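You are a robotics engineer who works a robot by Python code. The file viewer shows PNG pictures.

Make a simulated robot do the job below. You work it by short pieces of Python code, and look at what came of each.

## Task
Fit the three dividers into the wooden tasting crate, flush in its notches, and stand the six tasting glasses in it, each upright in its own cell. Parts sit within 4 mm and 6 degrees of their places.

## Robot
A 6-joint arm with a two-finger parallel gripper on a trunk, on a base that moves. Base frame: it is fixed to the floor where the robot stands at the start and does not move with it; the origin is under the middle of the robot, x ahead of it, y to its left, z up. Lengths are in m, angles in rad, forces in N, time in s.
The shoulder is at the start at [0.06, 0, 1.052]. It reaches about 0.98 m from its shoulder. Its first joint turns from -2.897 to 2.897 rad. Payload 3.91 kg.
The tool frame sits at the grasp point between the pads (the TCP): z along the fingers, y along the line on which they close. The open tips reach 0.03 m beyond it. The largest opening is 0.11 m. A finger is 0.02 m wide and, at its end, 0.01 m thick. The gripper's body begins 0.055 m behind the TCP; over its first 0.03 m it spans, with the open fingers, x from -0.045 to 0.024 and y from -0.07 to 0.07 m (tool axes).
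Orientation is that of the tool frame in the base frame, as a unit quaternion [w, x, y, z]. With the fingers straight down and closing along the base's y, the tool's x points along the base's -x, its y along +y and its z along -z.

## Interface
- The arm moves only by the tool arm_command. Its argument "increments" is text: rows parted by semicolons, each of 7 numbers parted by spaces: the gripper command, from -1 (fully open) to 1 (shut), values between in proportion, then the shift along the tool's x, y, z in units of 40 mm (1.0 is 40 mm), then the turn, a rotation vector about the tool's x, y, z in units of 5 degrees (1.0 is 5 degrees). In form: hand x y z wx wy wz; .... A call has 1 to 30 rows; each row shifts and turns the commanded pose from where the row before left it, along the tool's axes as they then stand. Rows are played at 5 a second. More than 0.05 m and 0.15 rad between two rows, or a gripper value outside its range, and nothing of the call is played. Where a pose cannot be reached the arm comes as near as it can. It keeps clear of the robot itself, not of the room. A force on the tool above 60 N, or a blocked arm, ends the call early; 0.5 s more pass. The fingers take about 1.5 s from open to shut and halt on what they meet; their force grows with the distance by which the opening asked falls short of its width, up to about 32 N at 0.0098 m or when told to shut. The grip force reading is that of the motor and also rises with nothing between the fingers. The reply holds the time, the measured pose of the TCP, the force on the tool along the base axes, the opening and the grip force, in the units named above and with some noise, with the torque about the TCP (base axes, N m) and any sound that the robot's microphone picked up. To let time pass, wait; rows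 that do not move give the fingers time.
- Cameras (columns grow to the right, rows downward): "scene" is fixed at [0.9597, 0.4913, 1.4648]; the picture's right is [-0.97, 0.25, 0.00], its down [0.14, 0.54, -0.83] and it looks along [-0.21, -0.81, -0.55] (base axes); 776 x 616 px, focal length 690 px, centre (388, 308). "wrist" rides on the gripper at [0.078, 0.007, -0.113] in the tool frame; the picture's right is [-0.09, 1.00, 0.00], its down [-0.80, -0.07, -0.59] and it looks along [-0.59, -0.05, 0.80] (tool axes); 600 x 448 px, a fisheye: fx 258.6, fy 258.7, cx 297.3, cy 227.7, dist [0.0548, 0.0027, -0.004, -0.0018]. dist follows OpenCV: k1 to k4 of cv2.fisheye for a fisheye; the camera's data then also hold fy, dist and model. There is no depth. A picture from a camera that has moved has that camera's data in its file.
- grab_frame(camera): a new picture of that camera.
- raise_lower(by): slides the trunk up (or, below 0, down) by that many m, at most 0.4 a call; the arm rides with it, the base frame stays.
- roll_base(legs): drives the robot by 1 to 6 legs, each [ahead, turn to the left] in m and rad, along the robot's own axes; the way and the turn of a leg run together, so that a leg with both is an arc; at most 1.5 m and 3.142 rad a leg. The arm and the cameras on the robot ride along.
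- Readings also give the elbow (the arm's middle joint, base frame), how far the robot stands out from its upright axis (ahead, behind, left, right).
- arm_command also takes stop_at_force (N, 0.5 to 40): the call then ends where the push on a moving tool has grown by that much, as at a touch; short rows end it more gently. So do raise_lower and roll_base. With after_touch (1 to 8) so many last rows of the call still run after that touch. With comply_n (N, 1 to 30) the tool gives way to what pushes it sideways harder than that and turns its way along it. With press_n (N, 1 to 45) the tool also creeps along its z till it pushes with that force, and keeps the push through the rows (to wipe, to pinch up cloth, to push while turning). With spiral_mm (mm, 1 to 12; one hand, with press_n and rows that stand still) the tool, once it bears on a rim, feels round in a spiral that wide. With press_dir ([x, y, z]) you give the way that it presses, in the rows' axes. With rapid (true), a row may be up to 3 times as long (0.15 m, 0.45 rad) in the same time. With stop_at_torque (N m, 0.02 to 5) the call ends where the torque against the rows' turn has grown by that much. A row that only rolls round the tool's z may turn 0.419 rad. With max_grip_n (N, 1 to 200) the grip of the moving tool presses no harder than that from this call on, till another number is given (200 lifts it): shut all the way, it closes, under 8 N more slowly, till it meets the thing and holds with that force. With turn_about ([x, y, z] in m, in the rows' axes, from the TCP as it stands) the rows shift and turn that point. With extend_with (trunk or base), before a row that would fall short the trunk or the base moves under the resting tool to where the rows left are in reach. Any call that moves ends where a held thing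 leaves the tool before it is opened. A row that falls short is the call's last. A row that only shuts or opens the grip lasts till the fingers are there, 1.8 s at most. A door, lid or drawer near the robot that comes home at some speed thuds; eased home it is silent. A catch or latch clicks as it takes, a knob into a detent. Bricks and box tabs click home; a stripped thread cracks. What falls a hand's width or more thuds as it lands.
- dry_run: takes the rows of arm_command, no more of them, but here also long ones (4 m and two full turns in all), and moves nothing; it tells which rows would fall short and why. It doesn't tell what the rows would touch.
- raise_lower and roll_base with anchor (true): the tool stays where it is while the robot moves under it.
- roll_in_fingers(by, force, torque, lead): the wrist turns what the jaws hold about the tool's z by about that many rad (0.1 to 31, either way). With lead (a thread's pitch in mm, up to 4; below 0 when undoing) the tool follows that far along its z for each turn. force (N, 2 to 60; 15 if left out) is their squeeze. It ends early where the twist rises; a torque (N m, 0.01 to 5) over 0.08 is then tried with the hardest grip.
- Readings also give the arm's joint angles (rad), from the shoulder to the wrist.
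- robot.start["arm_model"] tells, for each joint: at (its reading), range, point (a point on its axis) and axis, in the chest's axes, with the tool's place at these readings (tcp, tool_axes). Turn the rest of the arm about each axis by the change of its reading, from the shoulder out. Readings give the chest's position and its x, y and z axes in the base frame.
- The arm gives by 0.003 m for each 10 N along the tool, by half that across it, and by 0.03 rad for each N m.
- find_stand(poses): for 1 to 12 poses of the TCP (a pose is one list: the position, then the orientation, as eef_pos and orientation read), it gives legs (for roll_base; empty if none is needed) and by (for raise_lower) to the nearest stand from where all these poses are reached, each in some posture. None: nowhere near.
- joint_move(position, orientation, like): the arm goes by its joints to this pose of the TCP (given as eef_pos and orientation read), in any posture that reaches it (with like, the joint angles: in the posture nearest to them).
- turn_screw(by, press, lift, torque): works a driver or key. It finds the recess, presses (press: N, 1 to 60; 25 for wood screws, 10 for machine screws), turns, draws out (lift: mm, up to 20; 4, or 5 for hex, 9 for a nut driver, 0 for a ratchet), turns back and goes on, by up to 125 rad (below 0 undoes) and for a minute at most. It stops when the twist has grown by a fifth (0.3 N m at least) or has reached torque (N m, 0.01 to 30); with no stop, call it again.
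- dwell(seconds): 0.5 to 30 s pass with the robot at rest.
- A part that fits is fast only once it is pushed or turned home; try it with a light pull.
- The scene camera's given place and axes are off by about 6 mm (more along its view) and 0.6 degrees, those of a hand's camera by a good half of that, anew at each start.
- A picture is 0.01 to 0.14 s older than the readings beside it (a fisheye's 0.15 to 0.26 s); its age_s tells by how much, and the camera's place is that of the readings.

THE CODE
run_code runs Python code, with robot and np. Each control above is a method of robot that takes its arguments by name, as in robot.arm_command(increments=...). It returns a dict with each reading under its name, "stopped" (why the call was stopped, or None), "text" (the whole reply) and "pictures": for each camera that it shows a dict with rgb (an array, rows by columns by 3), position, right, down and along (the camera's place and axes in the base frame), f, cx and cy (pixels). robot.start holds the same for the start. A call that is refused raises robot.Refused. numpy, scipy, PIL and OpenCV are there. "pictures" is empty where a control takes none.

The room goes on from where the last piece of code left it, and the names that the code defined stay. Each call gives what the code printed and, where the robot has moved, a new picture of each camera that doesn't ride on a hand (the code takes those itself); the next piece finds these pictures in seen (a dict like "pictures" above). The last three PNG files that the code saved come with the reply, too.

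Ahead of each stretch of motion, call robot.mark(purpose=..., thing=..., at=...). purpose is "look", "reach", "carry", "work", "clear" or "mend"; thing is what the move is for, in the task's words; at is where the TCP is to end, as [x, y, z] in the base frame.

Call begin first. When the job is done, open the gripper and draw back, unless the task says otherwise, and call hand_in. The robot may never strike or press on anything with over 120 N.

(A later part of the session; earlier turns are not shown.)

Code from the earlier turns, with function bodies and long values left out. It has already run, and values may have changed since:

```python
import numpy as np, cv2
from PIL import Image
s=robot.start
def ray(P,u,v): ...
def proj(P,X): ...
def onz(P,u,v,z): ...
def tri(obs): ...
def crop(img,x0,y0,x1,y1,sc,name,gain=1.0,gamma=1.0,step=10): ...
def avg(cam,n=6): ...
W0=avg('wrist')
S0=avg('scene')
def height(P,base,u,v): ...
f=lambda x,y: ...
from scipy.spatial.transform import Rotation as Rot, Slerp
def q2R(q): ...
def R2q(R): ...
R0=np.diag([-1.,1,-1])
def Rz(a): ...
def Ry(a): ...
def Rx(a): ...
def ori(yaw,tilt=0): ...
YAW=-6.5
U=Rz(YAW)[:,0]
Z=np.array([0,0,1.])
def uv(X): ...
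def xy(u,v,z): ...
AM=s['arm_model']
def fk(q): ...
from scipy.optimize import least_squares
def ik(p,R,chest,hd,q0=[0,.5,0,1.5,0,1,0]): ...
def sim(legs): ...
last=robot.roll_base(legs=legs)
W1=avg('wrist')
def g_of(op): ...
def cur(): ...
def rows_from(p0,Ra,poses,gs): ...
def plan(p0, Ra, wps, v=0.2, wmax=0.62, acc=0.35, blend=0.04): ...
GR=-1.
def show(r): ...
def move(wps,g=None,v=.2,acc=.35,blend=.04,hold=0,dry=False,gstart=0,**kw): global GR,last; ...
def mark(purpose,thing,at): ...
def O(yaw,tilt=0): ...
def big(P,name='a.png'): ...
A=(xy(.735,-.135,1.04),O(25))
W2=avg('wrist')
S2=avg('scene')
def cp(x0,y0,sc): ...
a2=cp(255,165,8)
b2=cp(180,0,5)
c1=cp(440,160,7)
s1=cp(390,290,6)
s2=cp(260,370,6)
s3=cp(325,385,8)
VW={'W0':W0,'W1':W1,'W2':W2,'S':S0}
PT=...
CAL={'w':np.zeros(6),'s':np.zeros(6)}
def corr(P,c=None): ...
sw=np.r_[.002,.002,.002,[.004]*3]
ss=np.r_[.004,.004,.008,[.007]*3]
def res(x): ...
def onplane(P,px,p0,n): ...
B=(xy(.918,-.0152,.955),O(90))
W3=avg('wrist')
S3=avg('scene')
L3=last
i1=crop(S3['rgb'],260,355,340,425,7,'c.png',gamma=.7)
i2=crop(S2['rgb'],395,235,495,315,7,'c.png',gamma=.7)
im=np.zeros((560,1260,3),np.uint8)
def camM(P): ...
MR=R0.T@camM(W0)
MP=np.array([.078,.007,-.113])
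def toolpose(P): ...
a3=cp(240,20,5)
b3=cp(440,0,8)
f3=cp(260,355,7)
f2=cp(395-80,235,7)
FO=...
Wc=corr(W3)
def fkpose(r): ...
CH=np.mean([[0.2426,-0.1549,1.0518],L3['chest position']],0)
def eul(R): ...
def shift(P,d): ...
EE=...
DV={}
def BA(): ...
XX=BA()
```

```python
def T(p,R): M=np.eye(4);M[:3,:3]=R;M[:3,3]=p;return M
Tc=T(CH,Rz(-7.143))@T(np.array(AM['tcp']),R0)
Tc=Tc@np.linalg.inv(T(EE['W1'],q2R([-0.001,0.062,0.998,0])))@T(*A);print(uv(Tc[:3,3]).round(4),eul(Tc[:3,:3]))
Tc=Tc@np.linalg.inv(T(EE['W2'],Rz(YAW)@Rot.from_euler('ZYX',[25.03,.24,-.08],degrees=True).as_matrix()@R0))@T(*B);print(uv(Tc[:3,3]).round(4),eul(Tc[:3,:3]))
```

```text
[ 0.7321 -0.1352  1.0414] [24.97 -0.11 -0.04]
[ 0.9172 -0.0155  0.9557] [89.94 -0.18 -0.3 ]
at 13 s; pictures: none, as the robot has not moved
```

```python
CAX=Rz(-7.143).T.tolist()
def est(r,P=None):
    if P is None: P=robot.grab_frame(camera='wrist')['pictures']['wrist']
    p1,R1=toolpose(P);p2,R2=np.array(r['eef_pos']),q2R(r['orientation'])
    p3,R3=fkpose({'joint angles':r['joint angles'],'chest axes':CAX});p3=p3+U*.001+Z*(.133-r['trunk travel left (down, up)'][1])
    return (p1+p2+p3)/3,Rot.from_matrix([R1,R2,R3]).mean().as_matrix(),[uv(p).round(4) for p in (p1,p2,p3)]
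def cur(): return est(last)[:2]
def show(r):
    p,R,al=est(r)
    print('t',r['time_s'],'uv',uv(p).round(4),'spread',np.ptp(al,axis=0).round(4),'eul',eul(R),'F',(Rz(-YAW)@np.array(r['contact_force'])).round(1),'T',(Rz(-YAW)@np.array(r['torque'])).round(2),'op',r['opening'],'gf',r['grip_force'],'stop',r['stopped'],'q',r['joint angles'],r['trunk travel left (down, up)'])
    known=('time_s','eef_pos','orientation','contact_force','torque','opening','grip_force','joint angles','elbow','trunk travel','robot x','stands out','chest','joints allow')
    ex=[l for l in r['text'].split('\n') if not l.startswith(known)]
    if ex: print('   ',ex)
def grip(g,n=1,**kw):
    global last,GR
    last=robot.arm_command(increments='; '.join(['%.4f 0 0 0 0 0 0'%g]*n),**kw);GR=g;show(last)
show(last)
Gp=xy(.9222,-.0150,.885)
mark('reach','long divider',Gp)
move([(Gp+Z*.04,O(90)),(Gp,O(90))],v=.12)
W4=avg('wrist');EE['W4']=np.array(last['eef_pos'])
if abs(uv(cur()[0])[0]-.9222)<.0015: grip(1)
W5=avg('wrist');S5=avg('scene')
i1=crop(W4['rgb'],200,0,500,280,3,'a.png',gamma=.7,step=20);i2=crop(W5['rgb'],220,0,380,280,3,'a.png',gamma=.7,step=20)
Image.fromarray(np.hstack([i1,i2])).save('a.png')
```

```text
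t 12.7 uv [ 0.9178 -0.0166  0.9549] spread [0.0019 0.0029 0.0003] eul [ 8.979e+01 -3.700e-01 -1.000e-02] F [-0.4  0.4  0. ] T [-0.01 -0.   -0.01] op 0.03 gf 0.0 stop None q [-0.192, 0.681, 0.0, 1.494, 0.007, 0.965, -1.391] [-0.477, 0.133]
t 14.1 uv [ 0.9238 -0.015   0.8843] spread [0.0009 0.0015 0.0024] eul [ 9.025e+01  1.800e-01 -2.000e-02] F [ 0.1 -0.2  0.6] T [-0.02 -0.   -0.01] op 0.03 gf 0.1 stop None q [-0.195, 0.792, 0.0, 1.499, -0.003, 0.85, -1.389] [-0.477, 0.133]
at 14 s; pictures: scene, a.png
```

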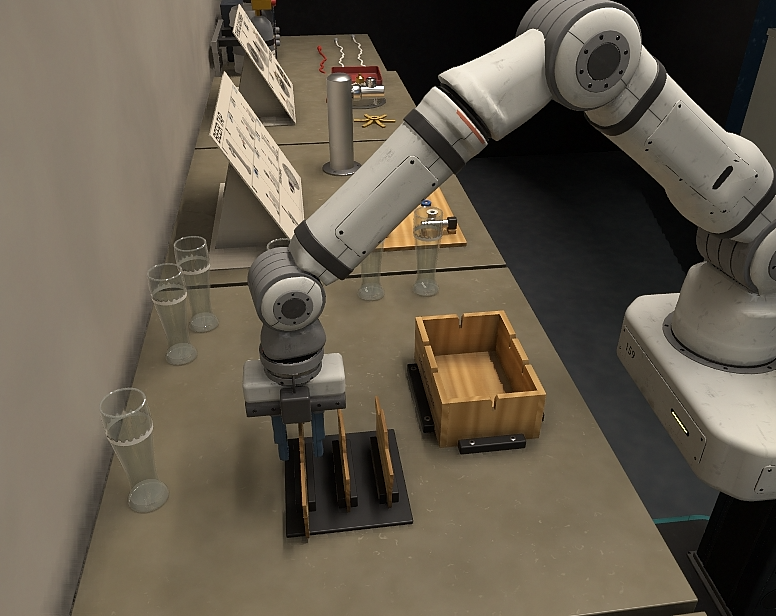

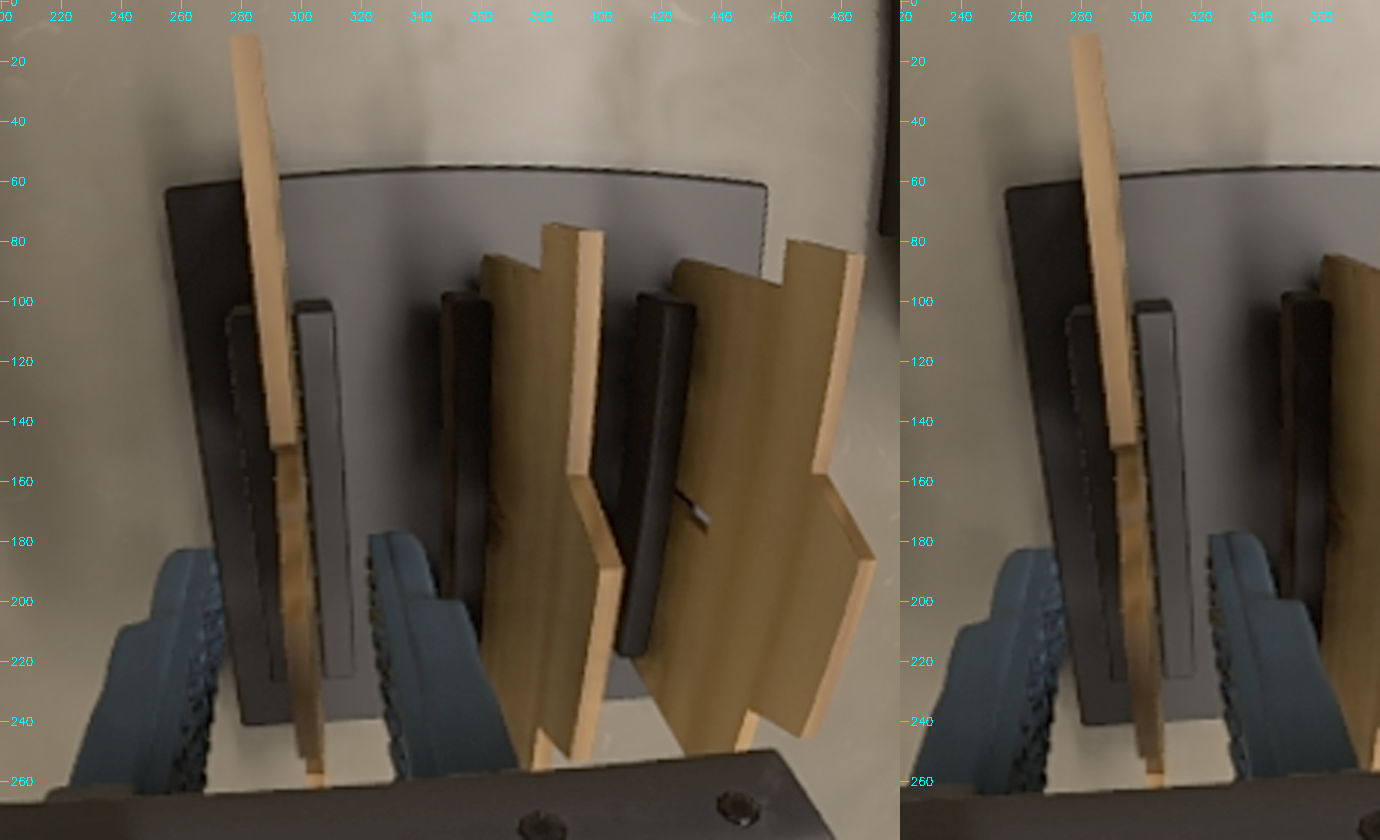

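```python
a4=cp(200,0,3);VW['W4']=W4
for k,p in {'d1a':a4(856,254),'d1ta':a4(868,559),'d1tb':a4(806,738),'d2a':a4(591,231),'d2ta':a4(612,568),'d2tb':a4(577,761),'rk':a4(768,184),'rk2':a4(165,188),'d3a':a4(245,35)}.items(): PT[k]['W4']=p
XX=BA()
p,R=cur()
last=robot.arm_command(increments='1 0 %.4f 0 0 0 0; 1 0 0 0 0 0 0'%(.0013/.04));GR=1.;show(last)
W5=avg('wrist');S5=avg('scene')
crop(W5['rgb'],220,0,380,280,3,'a.png',gamma=.7,step=20);
```

```text
[-0.0008 -0.0002  0.0004  0.0045  0.0033  0.0003 -0.0051  0.0022 -0.0015
  0.0031  0.0001 -0.0054 -0.0003  0.0009 -0.0001] 0.668058666457492 38.554536794190575
W0 [ 0.2813 -0.3729  1.0657] [6.51 0.02 0.02]
W1 [ 0.4931 -0.5314  1.0651] [-0.71  0.26 -0.05]
W2 [ 0.7337 -0.1353  1.0408] [ 2.499e+01  2.900e-01 -2.000e-02]
W3 [ 0.9175 -0.0172  0.9548] [ 8.971e+01 -2.800e-01 -1.000e-02]
W4 [ 0.9238 -0.0147  0.8848] [90.22  0.25  0.  ]
c++ [ 0.7415 -0.0558  0.8769]
c-+ [ 0.6037 -0.0566  0.8771]
c+- [ 0.7421 -0.256   0.8763]
c-- [ 0.6043 -0.2578  0.8763]
i-+ [ 0.6126 -0.066   0.8764]
i+- [ 0.7324 -0.2464  0.8761]
d1a [ 0.8231 -0.0848  0.8749]
d1b [0.822  0.0533 0.8744]
d1ta [ 0.8225 -0.0358  0.8945]
d1tb [0.8226 0.0042 0.8944]
d2a [ 0.8728 -0.0846  0.8749]
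d2b [0.8721 0.0537 0.8746]
rk [ 0.798  -0.0956  0.8029]
seam [ 0.5147 -0.5168  0.798 ]
brd [ 0.576  -0.9046  0.809 ]
blue [ 0.6252 -0.793   0.8148]
i++ [ 0.7316 -0.0652  0.876 ]
d3a [ 0.9225 -0.115   0.8752]
d3b [0.9221 0.0849 0.8743]
cb++ [ 0.7414 -0.0562  0.799 ]
rk2 [ 0.9471 -0.0947  0.8027]
n+ [ 0.672  -0.0565  0.8765]
d2ta [ 0.8724 -0.0359  0.8947]
d2tb [0.8725 0.0046 0.8945]
t 15.1 uv [ 0.9222 -0.0147  0.885 ] spread [0.0018 0.0014 0.0006] eul [ 9.026e+01  2.100e-01 -1.000e-02] F [ 0.7 -0.1 -0.8] T [ 0.01  0.02 -0.01] op 0.0035 gf 32.5 stop None q [-0.197, 0.789, 0.0, 1.506, -0.003, 0.848, -1.388] [-0.477, 0.133]
at 15 s; pictures: scene, a.png
```

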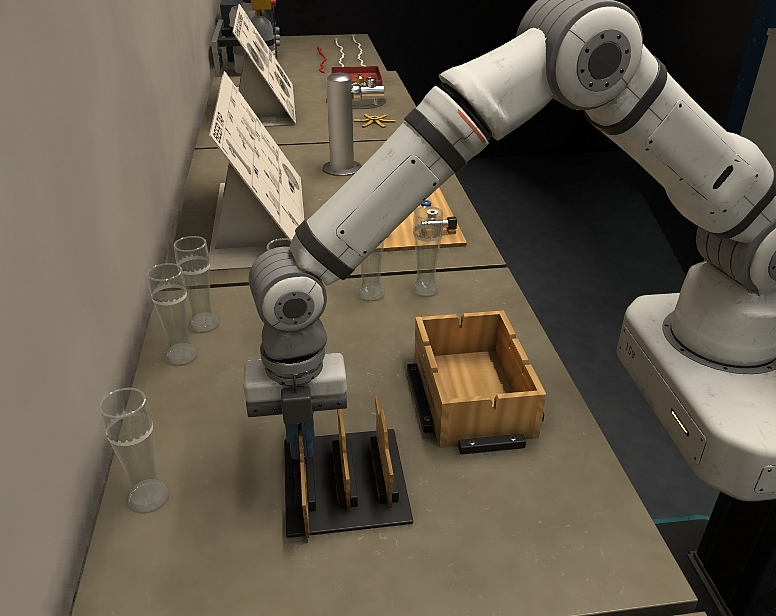

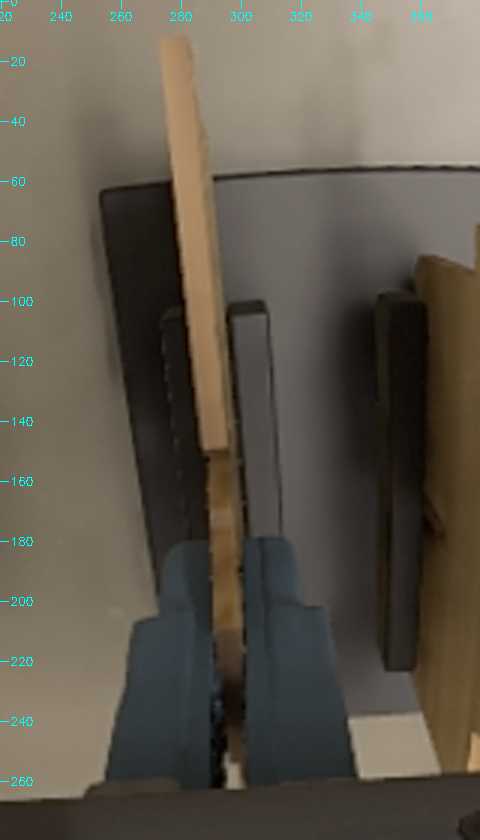

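```python
p,R=cur();Rg=R
CC=np.array([.6728,-.1565])
H=xy(CC[0],CC[1]+.0003,.967)
mark('carry','long divider',H)
move([(np.r_[p[:2],1.005],R),(np.r_[H[:2],1.005],R),(H,R)],v=.2,blend=.025)
W6=avg('wrist');S6=avg('scene');EE['W6']=np.array(last['eef_pos'])
crop(W6['rgb'],170,0,430,270,4,'a.png',gamma=.8)
crop(S6['rgb'],400,230,560,460,5,'b.png',gamma=.8);
```

```text
t 18.4 uv [ 0.6721 -0.1559  0.9655] spread [0.0025 0.0028 0.0021] eul [ 9.027e+01  1.600e-01 -1.000e-02] F [0.3 0.3 0.2] T [-0.04 -0.03  0.03] op 0.0034 gf 31.9 stop None q [0.066, 0.152, 0.0, 2.334, -0.003, 0.654, -1.651] [-0.477, 0.133]
at 18 s; pictures: scene, a.png, b.png
```

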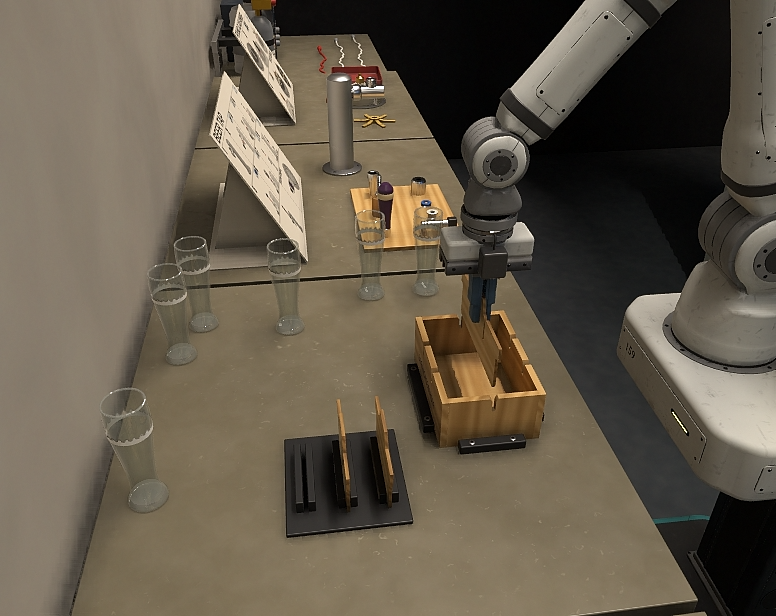

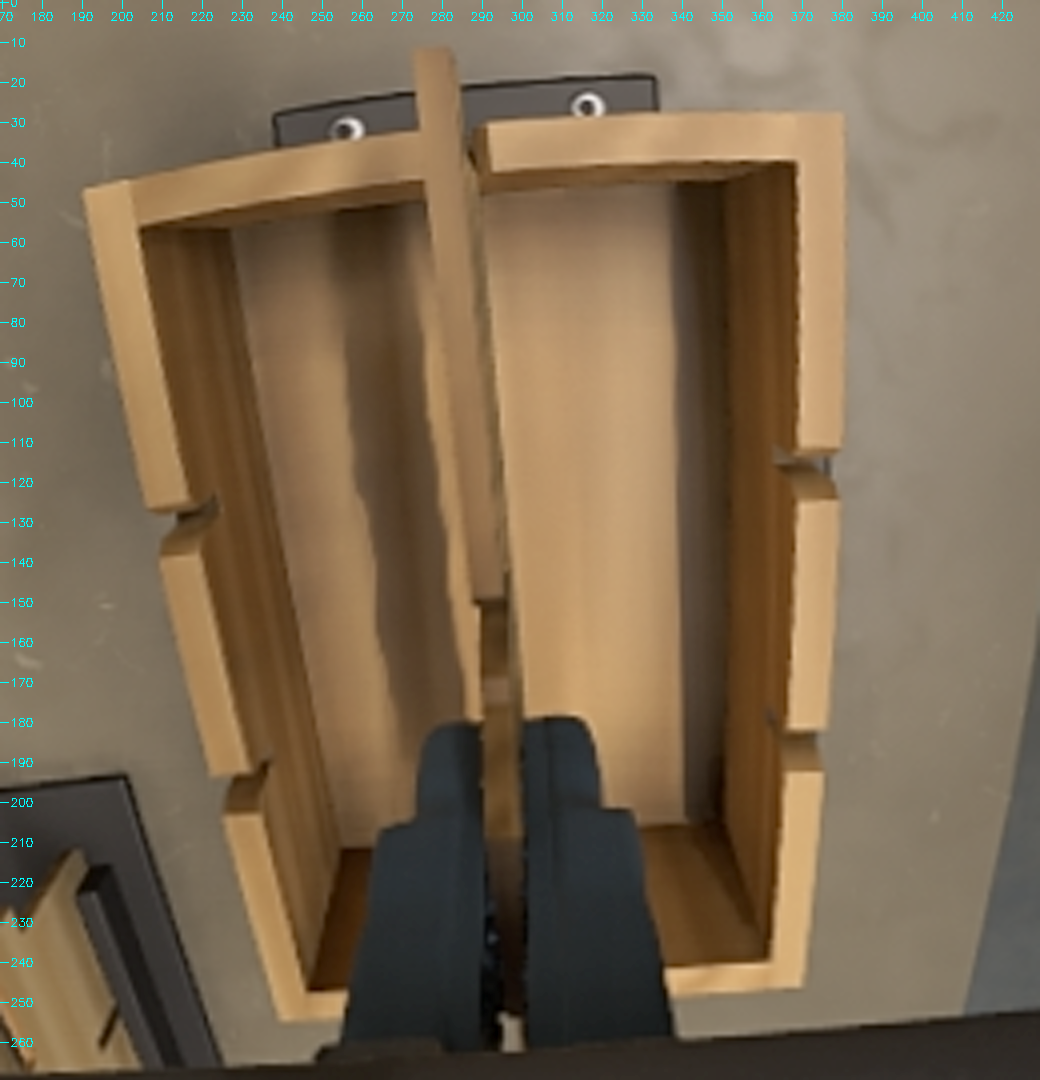

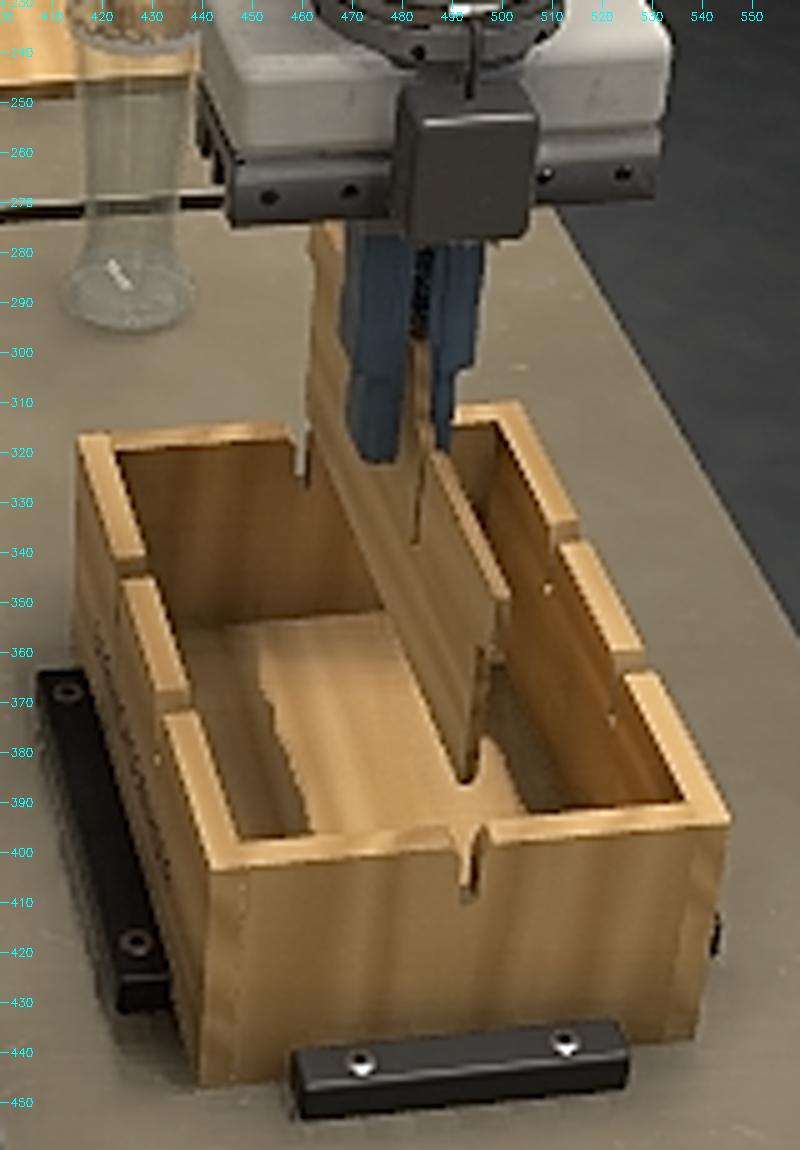

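```python
a6=cp(170,0,4);VW['W6']=W6
for k,p in {'c+-':a6(82,189),'c--':a6(845,113),'c-+':a6(802,986),'c++':a6(279,1022),'i+-':a6(139,228),'i-+':a6(768,959),'i++':a6(308,992)}.items(): PT[k]['W6']=p
PT['i--']={'W6':a6(797,160),'S':s1(657,146)}
XX=BA()
Wc=corr(shift(W6,DV['W6']));zc=np.mean([XX[k][2] for k in ['c++','c+-','c--','c-+']])
print('centre',np.mean([XX[k] for k in ['c++','c+-','c--','c-+']],0),np.mean([XX[k] for k in ['i++','i+-','i--','i-+']],0))
for pr in [((167,510),(181,556)),((820,450),(817,499)),((229,773),(243,812)),((808,729),(804,771))]:
    q=[uv(onz(Wc,*a6(*p),zc)) for p in pr];print(np.mean(q,0).round(4),(q[1]-q[0]).round(4))
p,R=toolpose(shift(W6,DV['W6']))
print('ear end',uv(onz(Wc,*a6(434,47),p[2]-.0103)).round(4),'slot edge',uv(onz(Wc,*a6(490,599),p[2]-.0103)).round(4))
b6=cp(400,230,5);print(uv(onz(corr(S0),*b6(502,599),p[2]-.0103)).round(4),uv(onz(corr(S0),*b6(467,784),p[2]-.0803)).round(4))
```

```text
[-0.0008 -0.0003  0.0003  0.0034  0.0032 -0.0006 -0.0044  0.0026 -0.0018
  0.0037 -0.0007 -0.0045 -0.0003  0.0009 -0.0001] 0.6802246610513087 43.66867691463155
W0 [ 0.2812 -0.3729  1.0656] [6.5  0.03 0.02]
W1 [ 0.4933 -0.5314  1.065 ] [-0.73  0.26 -0.05]
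W2 [ 0.7336 -0.1355  1.0407] [24.99  0.29 -0.03]
W3 [ 0.9176 -0.0173  0.9547] [ 8.971e+01 -2.800e-01 -1.000e-02]
W4 [ 0.9239 -0.0148  0.8848] [90.22  0.25  0.  ]
W6 [ 0.6718 -0.1559  0.9655] [9.02e+01 2.00e-01 5.00e-02]
c++ [ 0.7417 -0.056   0.8767]
c-+ [ 0.6036 -0.0569  0.8767]
c+- [ 0.7423 -0.2562  0.8763]
c-- [ 0.6043 -0.2569  0.8767]
i-+ [ 0.6128 -0.0663  0.876 ]
i+- [ 0.7326 -0.2466  0.8761]
d1a [ 0.8232 -0.0849  0.8748]
d1b [0.822  0.0533 0.8744]
d1ta [ 0.8226 -0.0359  0.8945]
d1tb [0.8227 0.0041 0.8944]
d2a [ 0.873  -0.0847  0.8749]
d2b [0.8722 0.0537 0.8745]
rk [ 0.7982 -0.0957  0.8028]
seam [ 0.515  -0.5169  0.7981]
brd [ 0.5764 -0.9043  0.8097]
blue [ 0.6256 -0.7929  0.8154]
i++ [ 0.7318 -0.0654  0.876 ]
d3a [ 0.9227 -0.115   0.8754]
d3b [0.9222 0.0849 0.8744]
cb++ [ 0.7416 -0.0563  0.7989]
rk2 [ 0.9473 -0.0947  0.803 ]
n+ [ 0.6721 -0.0568  0.8763]
d2ta [ 0.8725 -0.036   0.8947]
d2tb [0.8726 0.0045 0.8945]
i-- [ 0.6131 -0.2479  0.8757]
centre [ 0.67296818 -0.15651147  0.87659671] [ 0.67259398 -0.15651996  0.87594516]
[ 0.7372 -0.1865  0.8766] [-0.0008  0.0099  0.    ]
[ 0.6087 -0.1877  0.8766] [0.0003 0.0099 0.    ]
[ 0.7369 -0.1256  0.8766] [-0.001   0.0104  0.    ]
[ 0.6082 -0.1261  0.8766] [0.0002 0.0105 0.    ]
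ear end [ 0.6719 -0.2564  0.9552] slot edge [ 0.6716 -0.192   0.9552]
[ 0.6723 -0.057   0.9552] [ 0.6713 -0.0704  0.8852]
at 18 s; pictures: none, as the robot has not moved
```

```python
p,R=cur();tg=p+xy(.0008,.0002,0);tg[2]=.8835
mark('carry','long divider',tg)
move([(np.r_[tg[:2],.955],R),(tg,R)],v=.05,stop_at_force=8)
W7=avg('wrist');S7=avg('scene');EE['W7']=np.array(last['eef_pos'])
crop(W7['rgb'],120,0,480,270,3,'a.png',gamma=.8,step=20)
crop(S7['rgb'],400,290,560,460,6,'b.png',gamma=.8);
```

```text
t 22.5 uv [ 0.6738 -0.1551  0.8864] spread [0.0013 0.001  0.0013] eul [9.027e+01 2.000e-01 2.000e-02] F [ 0.1 -0.1  1.2] T [0.03 0.   0.03] op 0.0034 gf 31.5 stop stopped in row 9: the force on the tool changed by as much as was asked; the commanded pose now lies on the row's line, as far along as the tool got q [0.065, 0.346, 0.0, 2.381, -0.005, 0.414, -1.648] [-0.477, 0.133]
    ["stopped in row 9: the force on the tool changed by as much as was asked; the commanded pose now lies on the row's line, as far along as the tool got"]
at 22 s; pictures: scene, a.png, b.png
```

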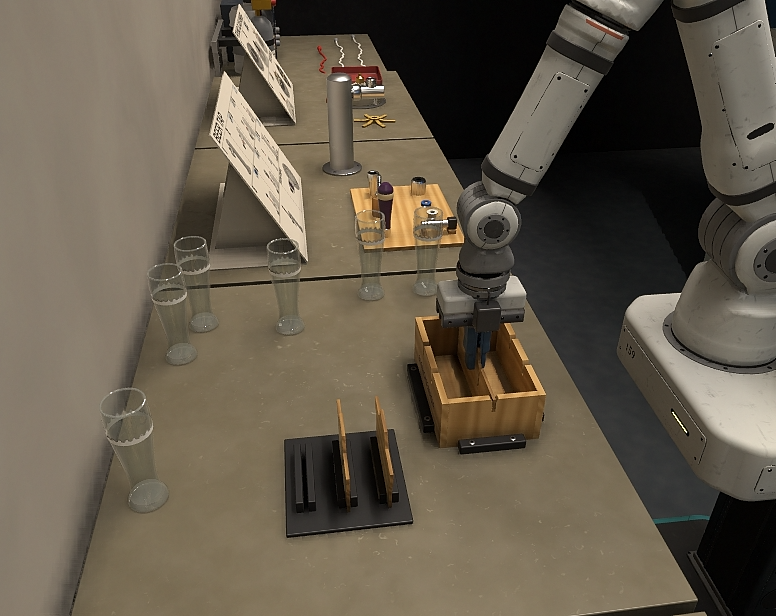

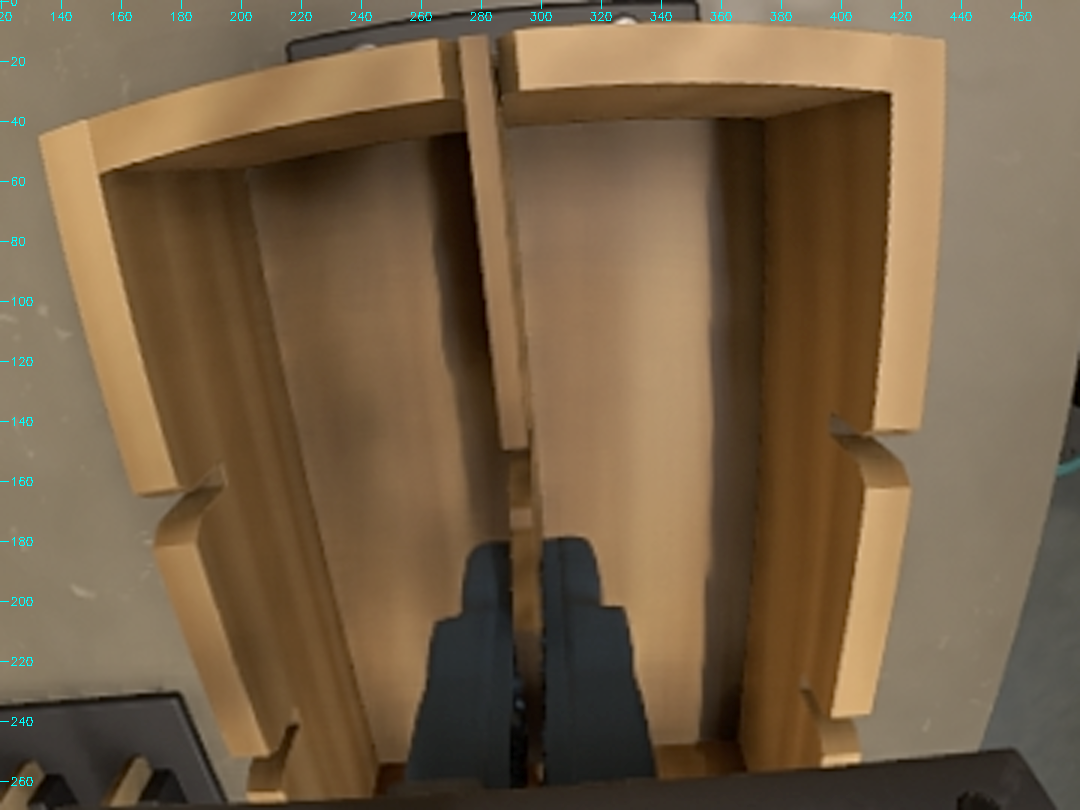

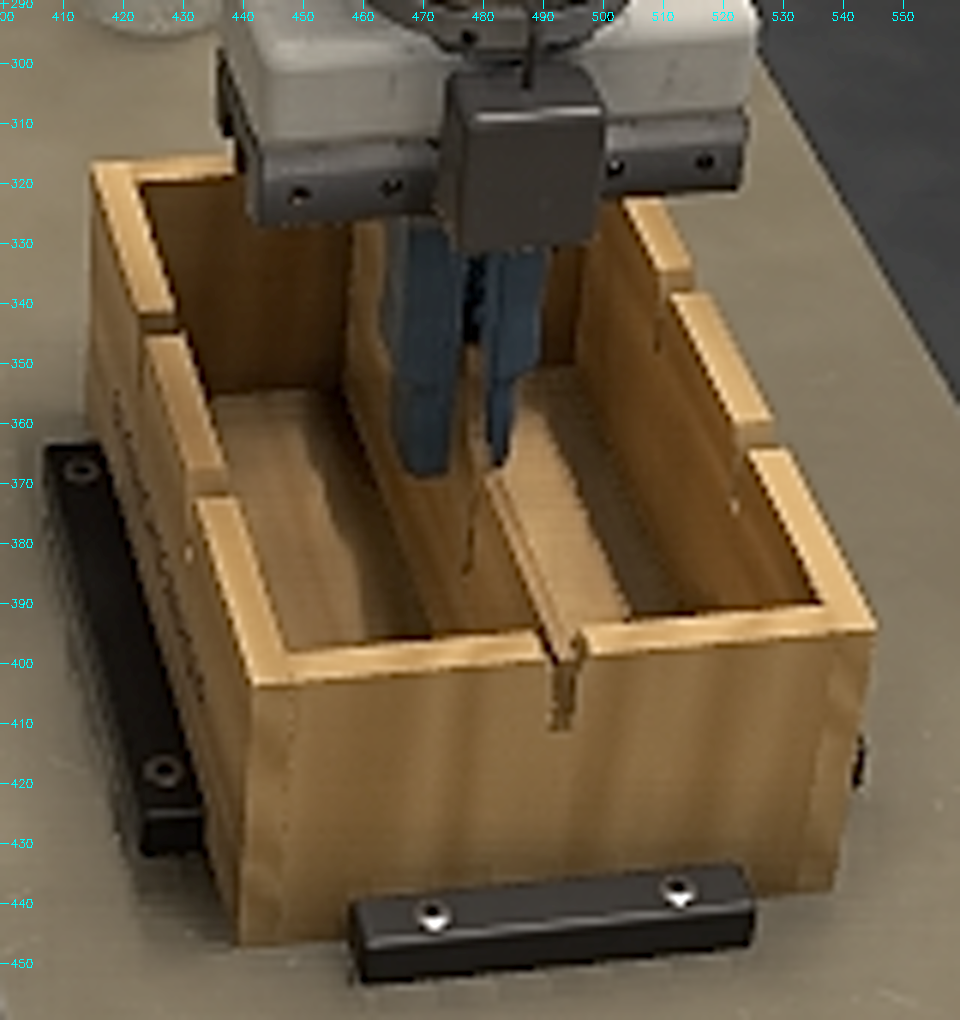

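```python
p,R=cur()
mark('clear','long divider',p)
grip(g_of(.028))
Gp=xy(.8224,-.0158+.016,.885)
mark('reach','first short divider',Gp)
move([(np.r_[p[:2],.955],R),(np.r_[Gp[:2],.955],R),(Gp,R)],v=.2,blend=.025)
W8=avg('wrist');EE['W8']=np.array(last['eef_pos'])
crop(W8['rgb'],120,0,480,270,3,'a.png',gamma=.7,step=20);
```

```text
t 23.2 uv [ 0.6738 -0.155   0.8861] spread [0.0012 0.001  0.0012] eul [9.027e+01 2.000e-01 4.000e-02] F [-0.1 -0.  -0.3] T [ 0.   -0.01  0.04] op 0.0279 gf 0.0 stop None q [0.065, 0.347, 0.0, 2.381, -0.005, 0.414, -1.648] [-0.477, 0.133]
    ['mean force: [-0.2, -0.14, 0.69]']
t 25.9 uv [8.227e-01 4.000e-04 8.855e-01] spread [0.0021 0.0024 0.0015] eul [ 9.031e+01  2.400e-01 -5.000e-02] F [0.4 0.7 0.3] T [-0.01  0.01  0.01] op 0.0279 gf 0.0 stop None q [-0.262, 0.609, 0.0, 1.866, -0.005, 0.667, -1.323] [-0.477, 0.133]
at 26 s; pictures: scene, a.png
```

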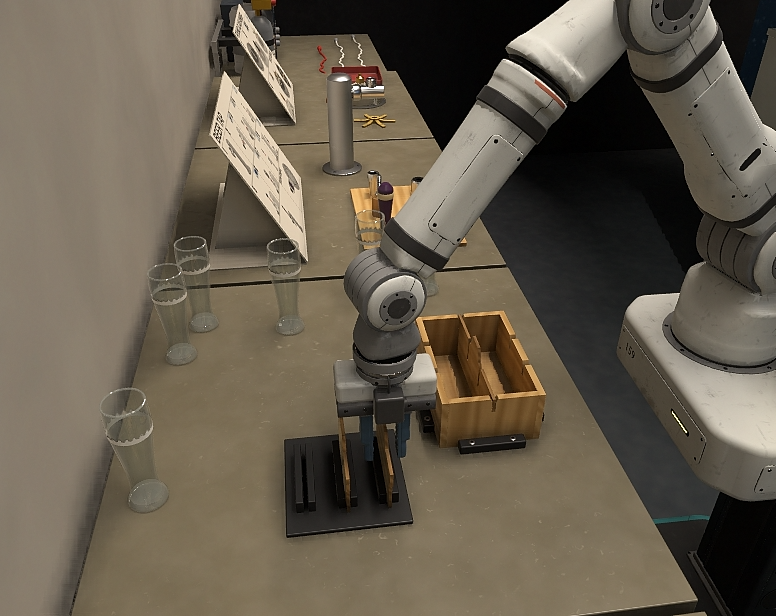

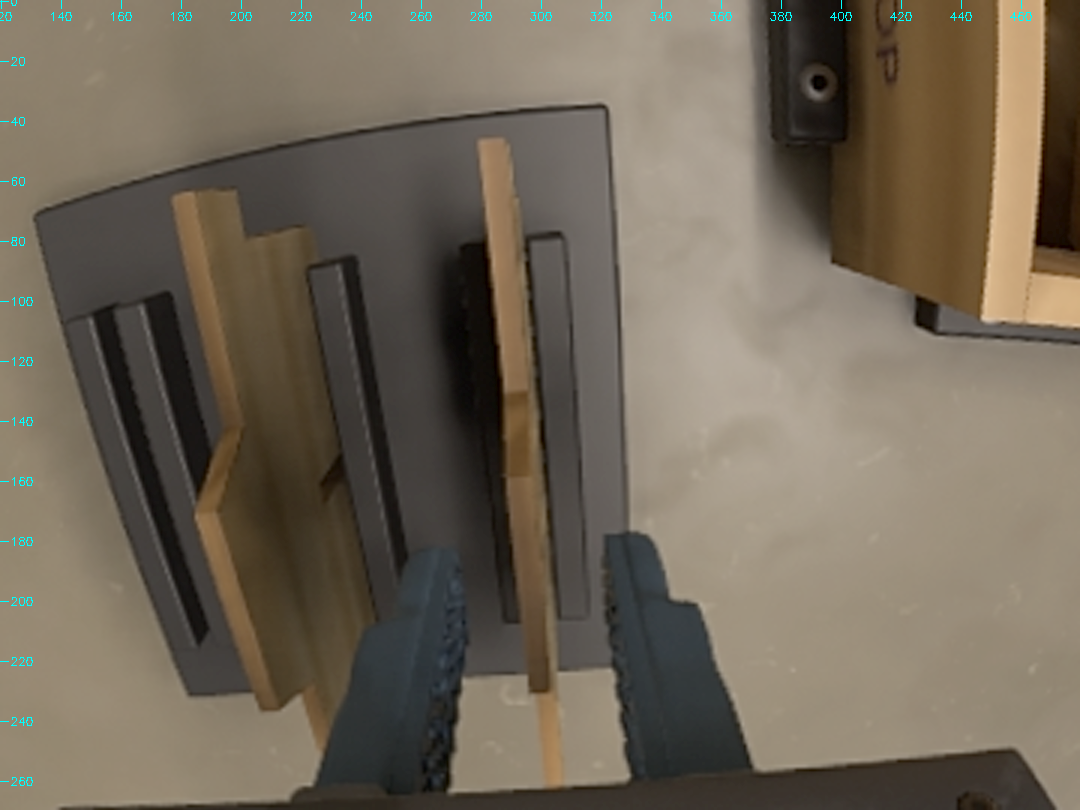

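```python
grip(1)
p,R=cur();Pg=p;Rg=R
Rn=Rz(-90)@R
H=xy(.6729+.016,-.1871,.968)
mark('carry','first short divider',H)
move([(np.r_[p[:2],1.008],R),(np.r_[H[:2],1.008],Rn),(H,Rn)],v=.2,blend=.025)
W9=avg('wrist');S9=avg('scene');EE['W9']=np.array(last['eef_pos'])
crop(W9['rgb'],160,0,480,240,4,'a.png',gamma=.8)
crop(S9['rgb'],400,240,560,420,6,'b.png',gamma=.8);
```

```text
t 26.9 uv [8.229e-01 5.000e-04 8.856e-01] spread [0.0015 0.0024 0.002 ] eul [ 9.031e+01  2.300e-01 -7.000e-02] F [-1.  -0.6  0. ] T [-0.    0.04  0.03] op 0.0034 gf 32.0 stop None q [-0.262, 0.609, 0.0, 1.864, -0.005, 0.667, -1.323] [-0.477, 0.133]
    ['mean force: [-0.32, 0.07, 0.16]']
t 31.3 uv [ 0.6863 -0.1873  0.9666] spread [0.0009 0.0008 0.0022] eul [ 0.35  0.23 -0.02] F [-0.4  0.2  0.5] T [ 0.02 -0.04  0.02] op 0.0033 gf 32.6 stop None q [0.15, 0.188, 0.0, 2.279, -0.002, 0.677, -0.166] [-0.477, 0.133]
at 31 s; pictures: scene, a.png, b.png
```

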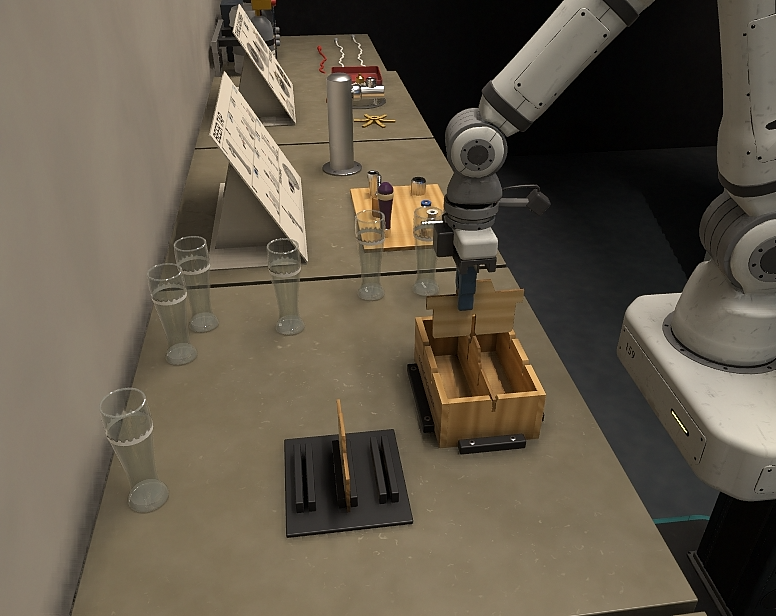

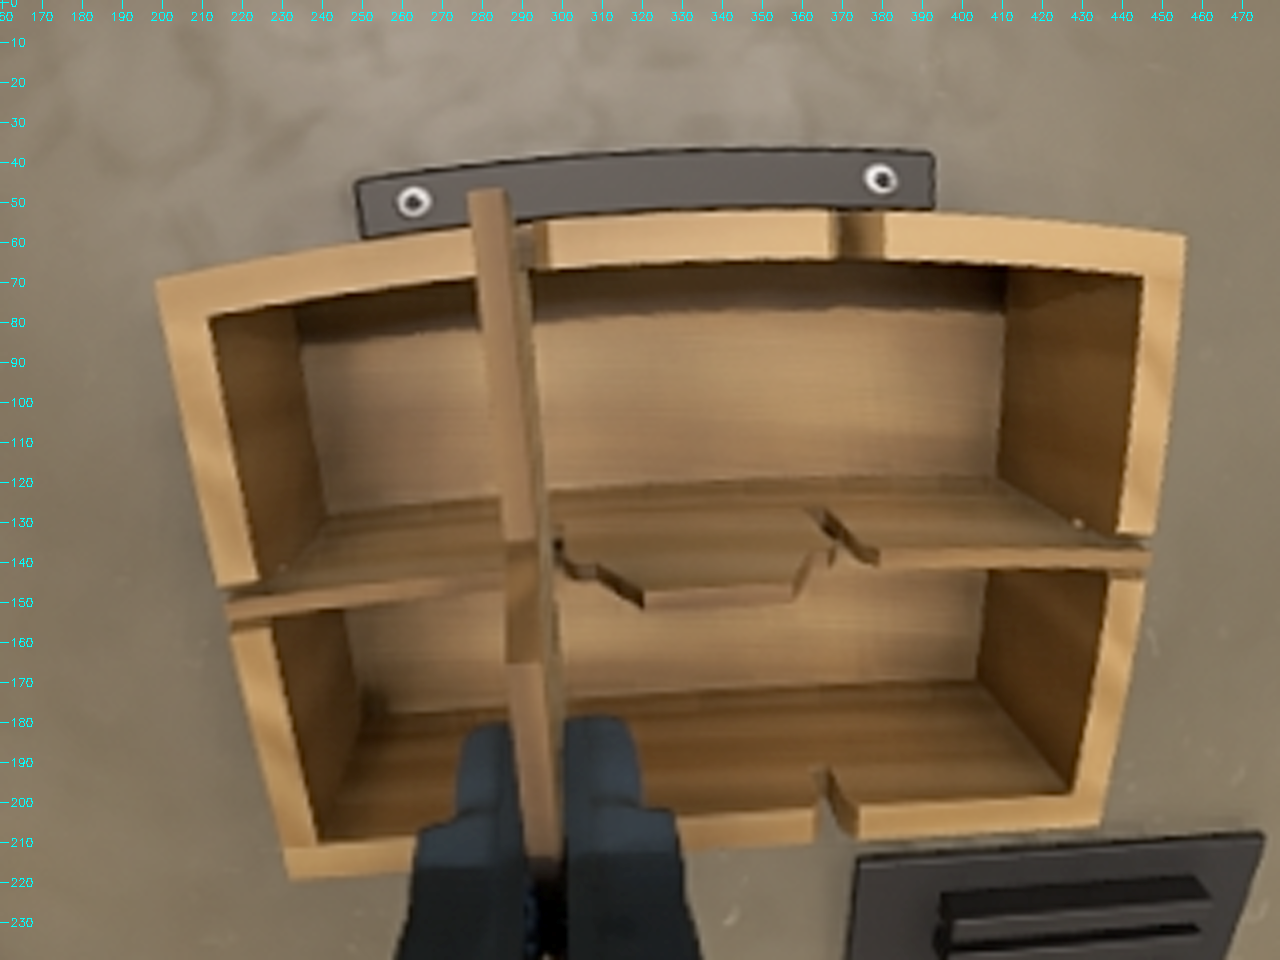

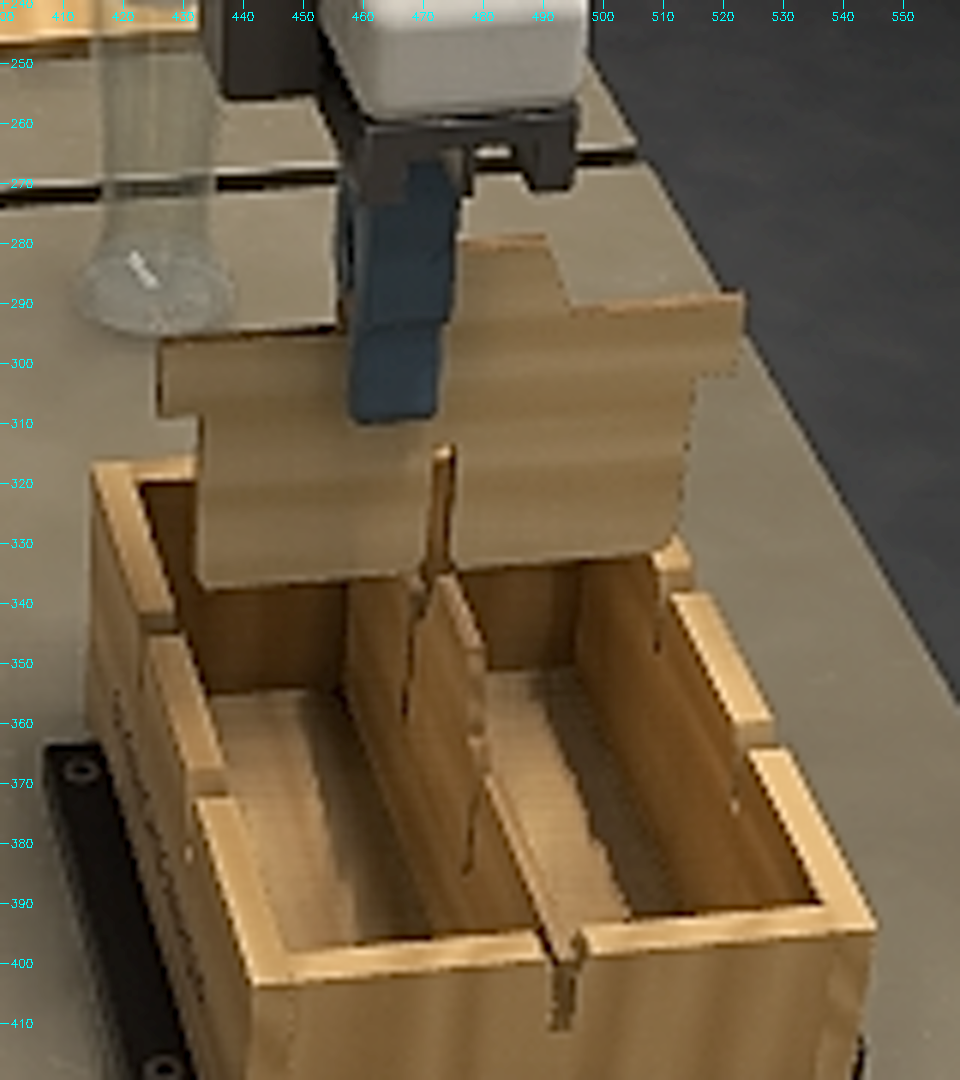

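```python
a9=cp(160,0,4);b9=cp(400,240,6);VW['W9']=W9
for k,p in {'c--':a9(154,282),'c-+':a9(1187,236),'c++':a9(1101,823),'c+-':a9(289,882),'i--':a9(208,318),'i-+':a9(1143,277),'i++':a9(1072,794),'i+-':a9(319,843)}.items(): PT[k]['W9']=p
import io,contextlib
def qBA():
    b=io.StringIO()
    with contextlib.redirect_stdout(b): X=BA()
    print('\n'.join(l for l in b.getvalue().split('\n') if l[:1] in '[ Wc' and l));return X
XX=qBA()
def divfit(n,obsW,obsS):
    P=shift(VW[n],DV[n]);Wc=corr(P);Sc=corr(S0);p,R=toolpose(P)
    # divider frame: x along tool x, z down from its top edge
    def pts(x,L): return p+R@(np.array([.016,0,.0103])+x[:3]+Rot.from_rotvec(x[3:]).apply(L))
    def f(x): return np.concatenate([(proj(Wc,pts(x,L))[0]-px)/.4 for L,px in obsW]+[(proj(Sc,pts(x,L))[0]-px)/.4 for L,px in obsS]+[x/np.r_[.01,.001,.01,.01,.1,.01]])
    r=least_squares(f,np.zeros(6),x_scale=.001);print(r.x[:3].round(4),np.degrees(r.x[3:]).round(2),r.fun.round(1))
    for nm,L in dict(slot=(0,0,.07),top=(0,0,0),near=(.069,0,0),far=(-.069,0,0)).items(): print(nm,uv(pts(r.x,np.array(L,float))).round(4))
    return r.x
ow=[((.069,0,0),a9(487,188)),((.02,0,-.02),a9(523,662)),((.0275,0,0),a9(520,540))]
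os_=[((.069,0,0),b9(743,297)),((-.069,0,0),b9(160,342)),((-.069,.002,.02),b9(162,418)),((.069,.002,.02),b9(737,374)),((.02,0,-.02),b9(545,237)),((0,.002,.035),b9(445,447))]
divfit('W9',ow,os_);
print('long slots',[uv(onz(corr(shift(W9,DV['W9'])),*a9(*p),.8765)).round(4) for p in [(834,557),(879,556),(228,620),(1146,560),(567,572)]])
```

```text
[-0.0008 -0.0003  0.0003  0.0031  0.0028 -0.0008 -0.0036  0.0033 -0.0021
  0.0042 -0.0015 -0.0037 -0.0004  0.0009 -0.0001] 0.7200214583415471 52.09801221272862
W0 [ 0.2812 -0.3728  1.0655] [6.5  0.03 0.02]
W1 [ 0.4932 -0.5313  1.065 ] [-0.71  0.26 -0.05]
W2 [ 0.7334 -0.1353  1.0406] [ 2.5e+01  2.9e-01 -2.0e-02]
W3 [ 0.9175 -0.0172  0.9547] [ 8.971e+01 -2.700e-01 -1.000e-02]
W4 [ 0.9238 -0.0146  0.8848] [90.22  0.25  0.  ]
W6 [ 0.6717 -0.1558  0.965 ] [9.021e+01 2.000e-01 5.000e-02]
W9 [ 0.6864 -0.1881  0.9669] [ 0.25  0.29 -0.02]
c++ [ 0.7414 -0.0557  0.8764]
c-+ [ 0.6035 -0.0567  0.8764]
c+- [ 0.7422 -0.256   0.8765]
c-- [ 0.6046 -0.2565  0.8767]
cb++ [ 0.7417 -0.0561  0.7989]
[-0.0004 -0.0004  0.0012] [0.12 0.15 0.33] [-0.1  0.7 -0.1 -1.   0.3  0.9  0.4 -0.5  0.4 -0.4 -0.7  0.1  0.3 -0.7
  0.3  0.3  0.9  0.6 -0.  -0.4  0.1  0.2  0.   0.6]
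slot [ 0.6702 -0.1887  0.8855]
top [ 0.6707 -0.1886  0.9555]
near [ 0.6017 -0.1885  0.956 ]
far [ 0.7397 -0.1887  0.9549]
long slots [array([ 0.672 , -0.1293,  0.8765]), array([ 0.672 , -0.1197,  0.8765]), array([ 0.6752, -0.2555,  0.8765]), array([ 0.6726, -0.0576,  0.8765]), array([ 0.6723, -0.1839,  0.8765])]
at 31 s; pictures: none, as the robot has not moved
```

```python
p,R=cur();tg=p+xy(.0028,.0019,0);tg[2]=.8845
mark('carry','first short divider',tg)
move([(np.r_[tg[:2],.960],R),(tg,R)],v=.05,stop_at_force=8)
W10=avg('wrist');S10=avg('scene')
crop(W10['rgb'],120,0,520,270,3,'a.png',gamma=.8,step=20)
crop(S10['rgb'],400,290,560,460,6,'b.png',gamma=.8);
```

```text
t 35.4 uv [ 0.6884 -0.186   0.888 ] spread [0.0009 0.0012 0.001 ] eul [-0.08  0.23 -0.08] F [ 0.6 -0.6  1.6] T [ 0.   -0.01  0.07] op 0.0033 gf 32.1 stop stopped in row 10: the force on the tool changed by as much as was asked; the commanded pose now lies on the row's line, as far along as the tool got q [0.145, 0.372, 0.0, 2.325, -0.003, 0.449, -0.152] [-0.477, 0.133]
    ["stopped in row 10: the force on the tool changed by as much as was asked; the commanded pose now lies on the row's line, as far along as the tool got"]
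at 35 s; pictures: scene, a.png, b.png
```

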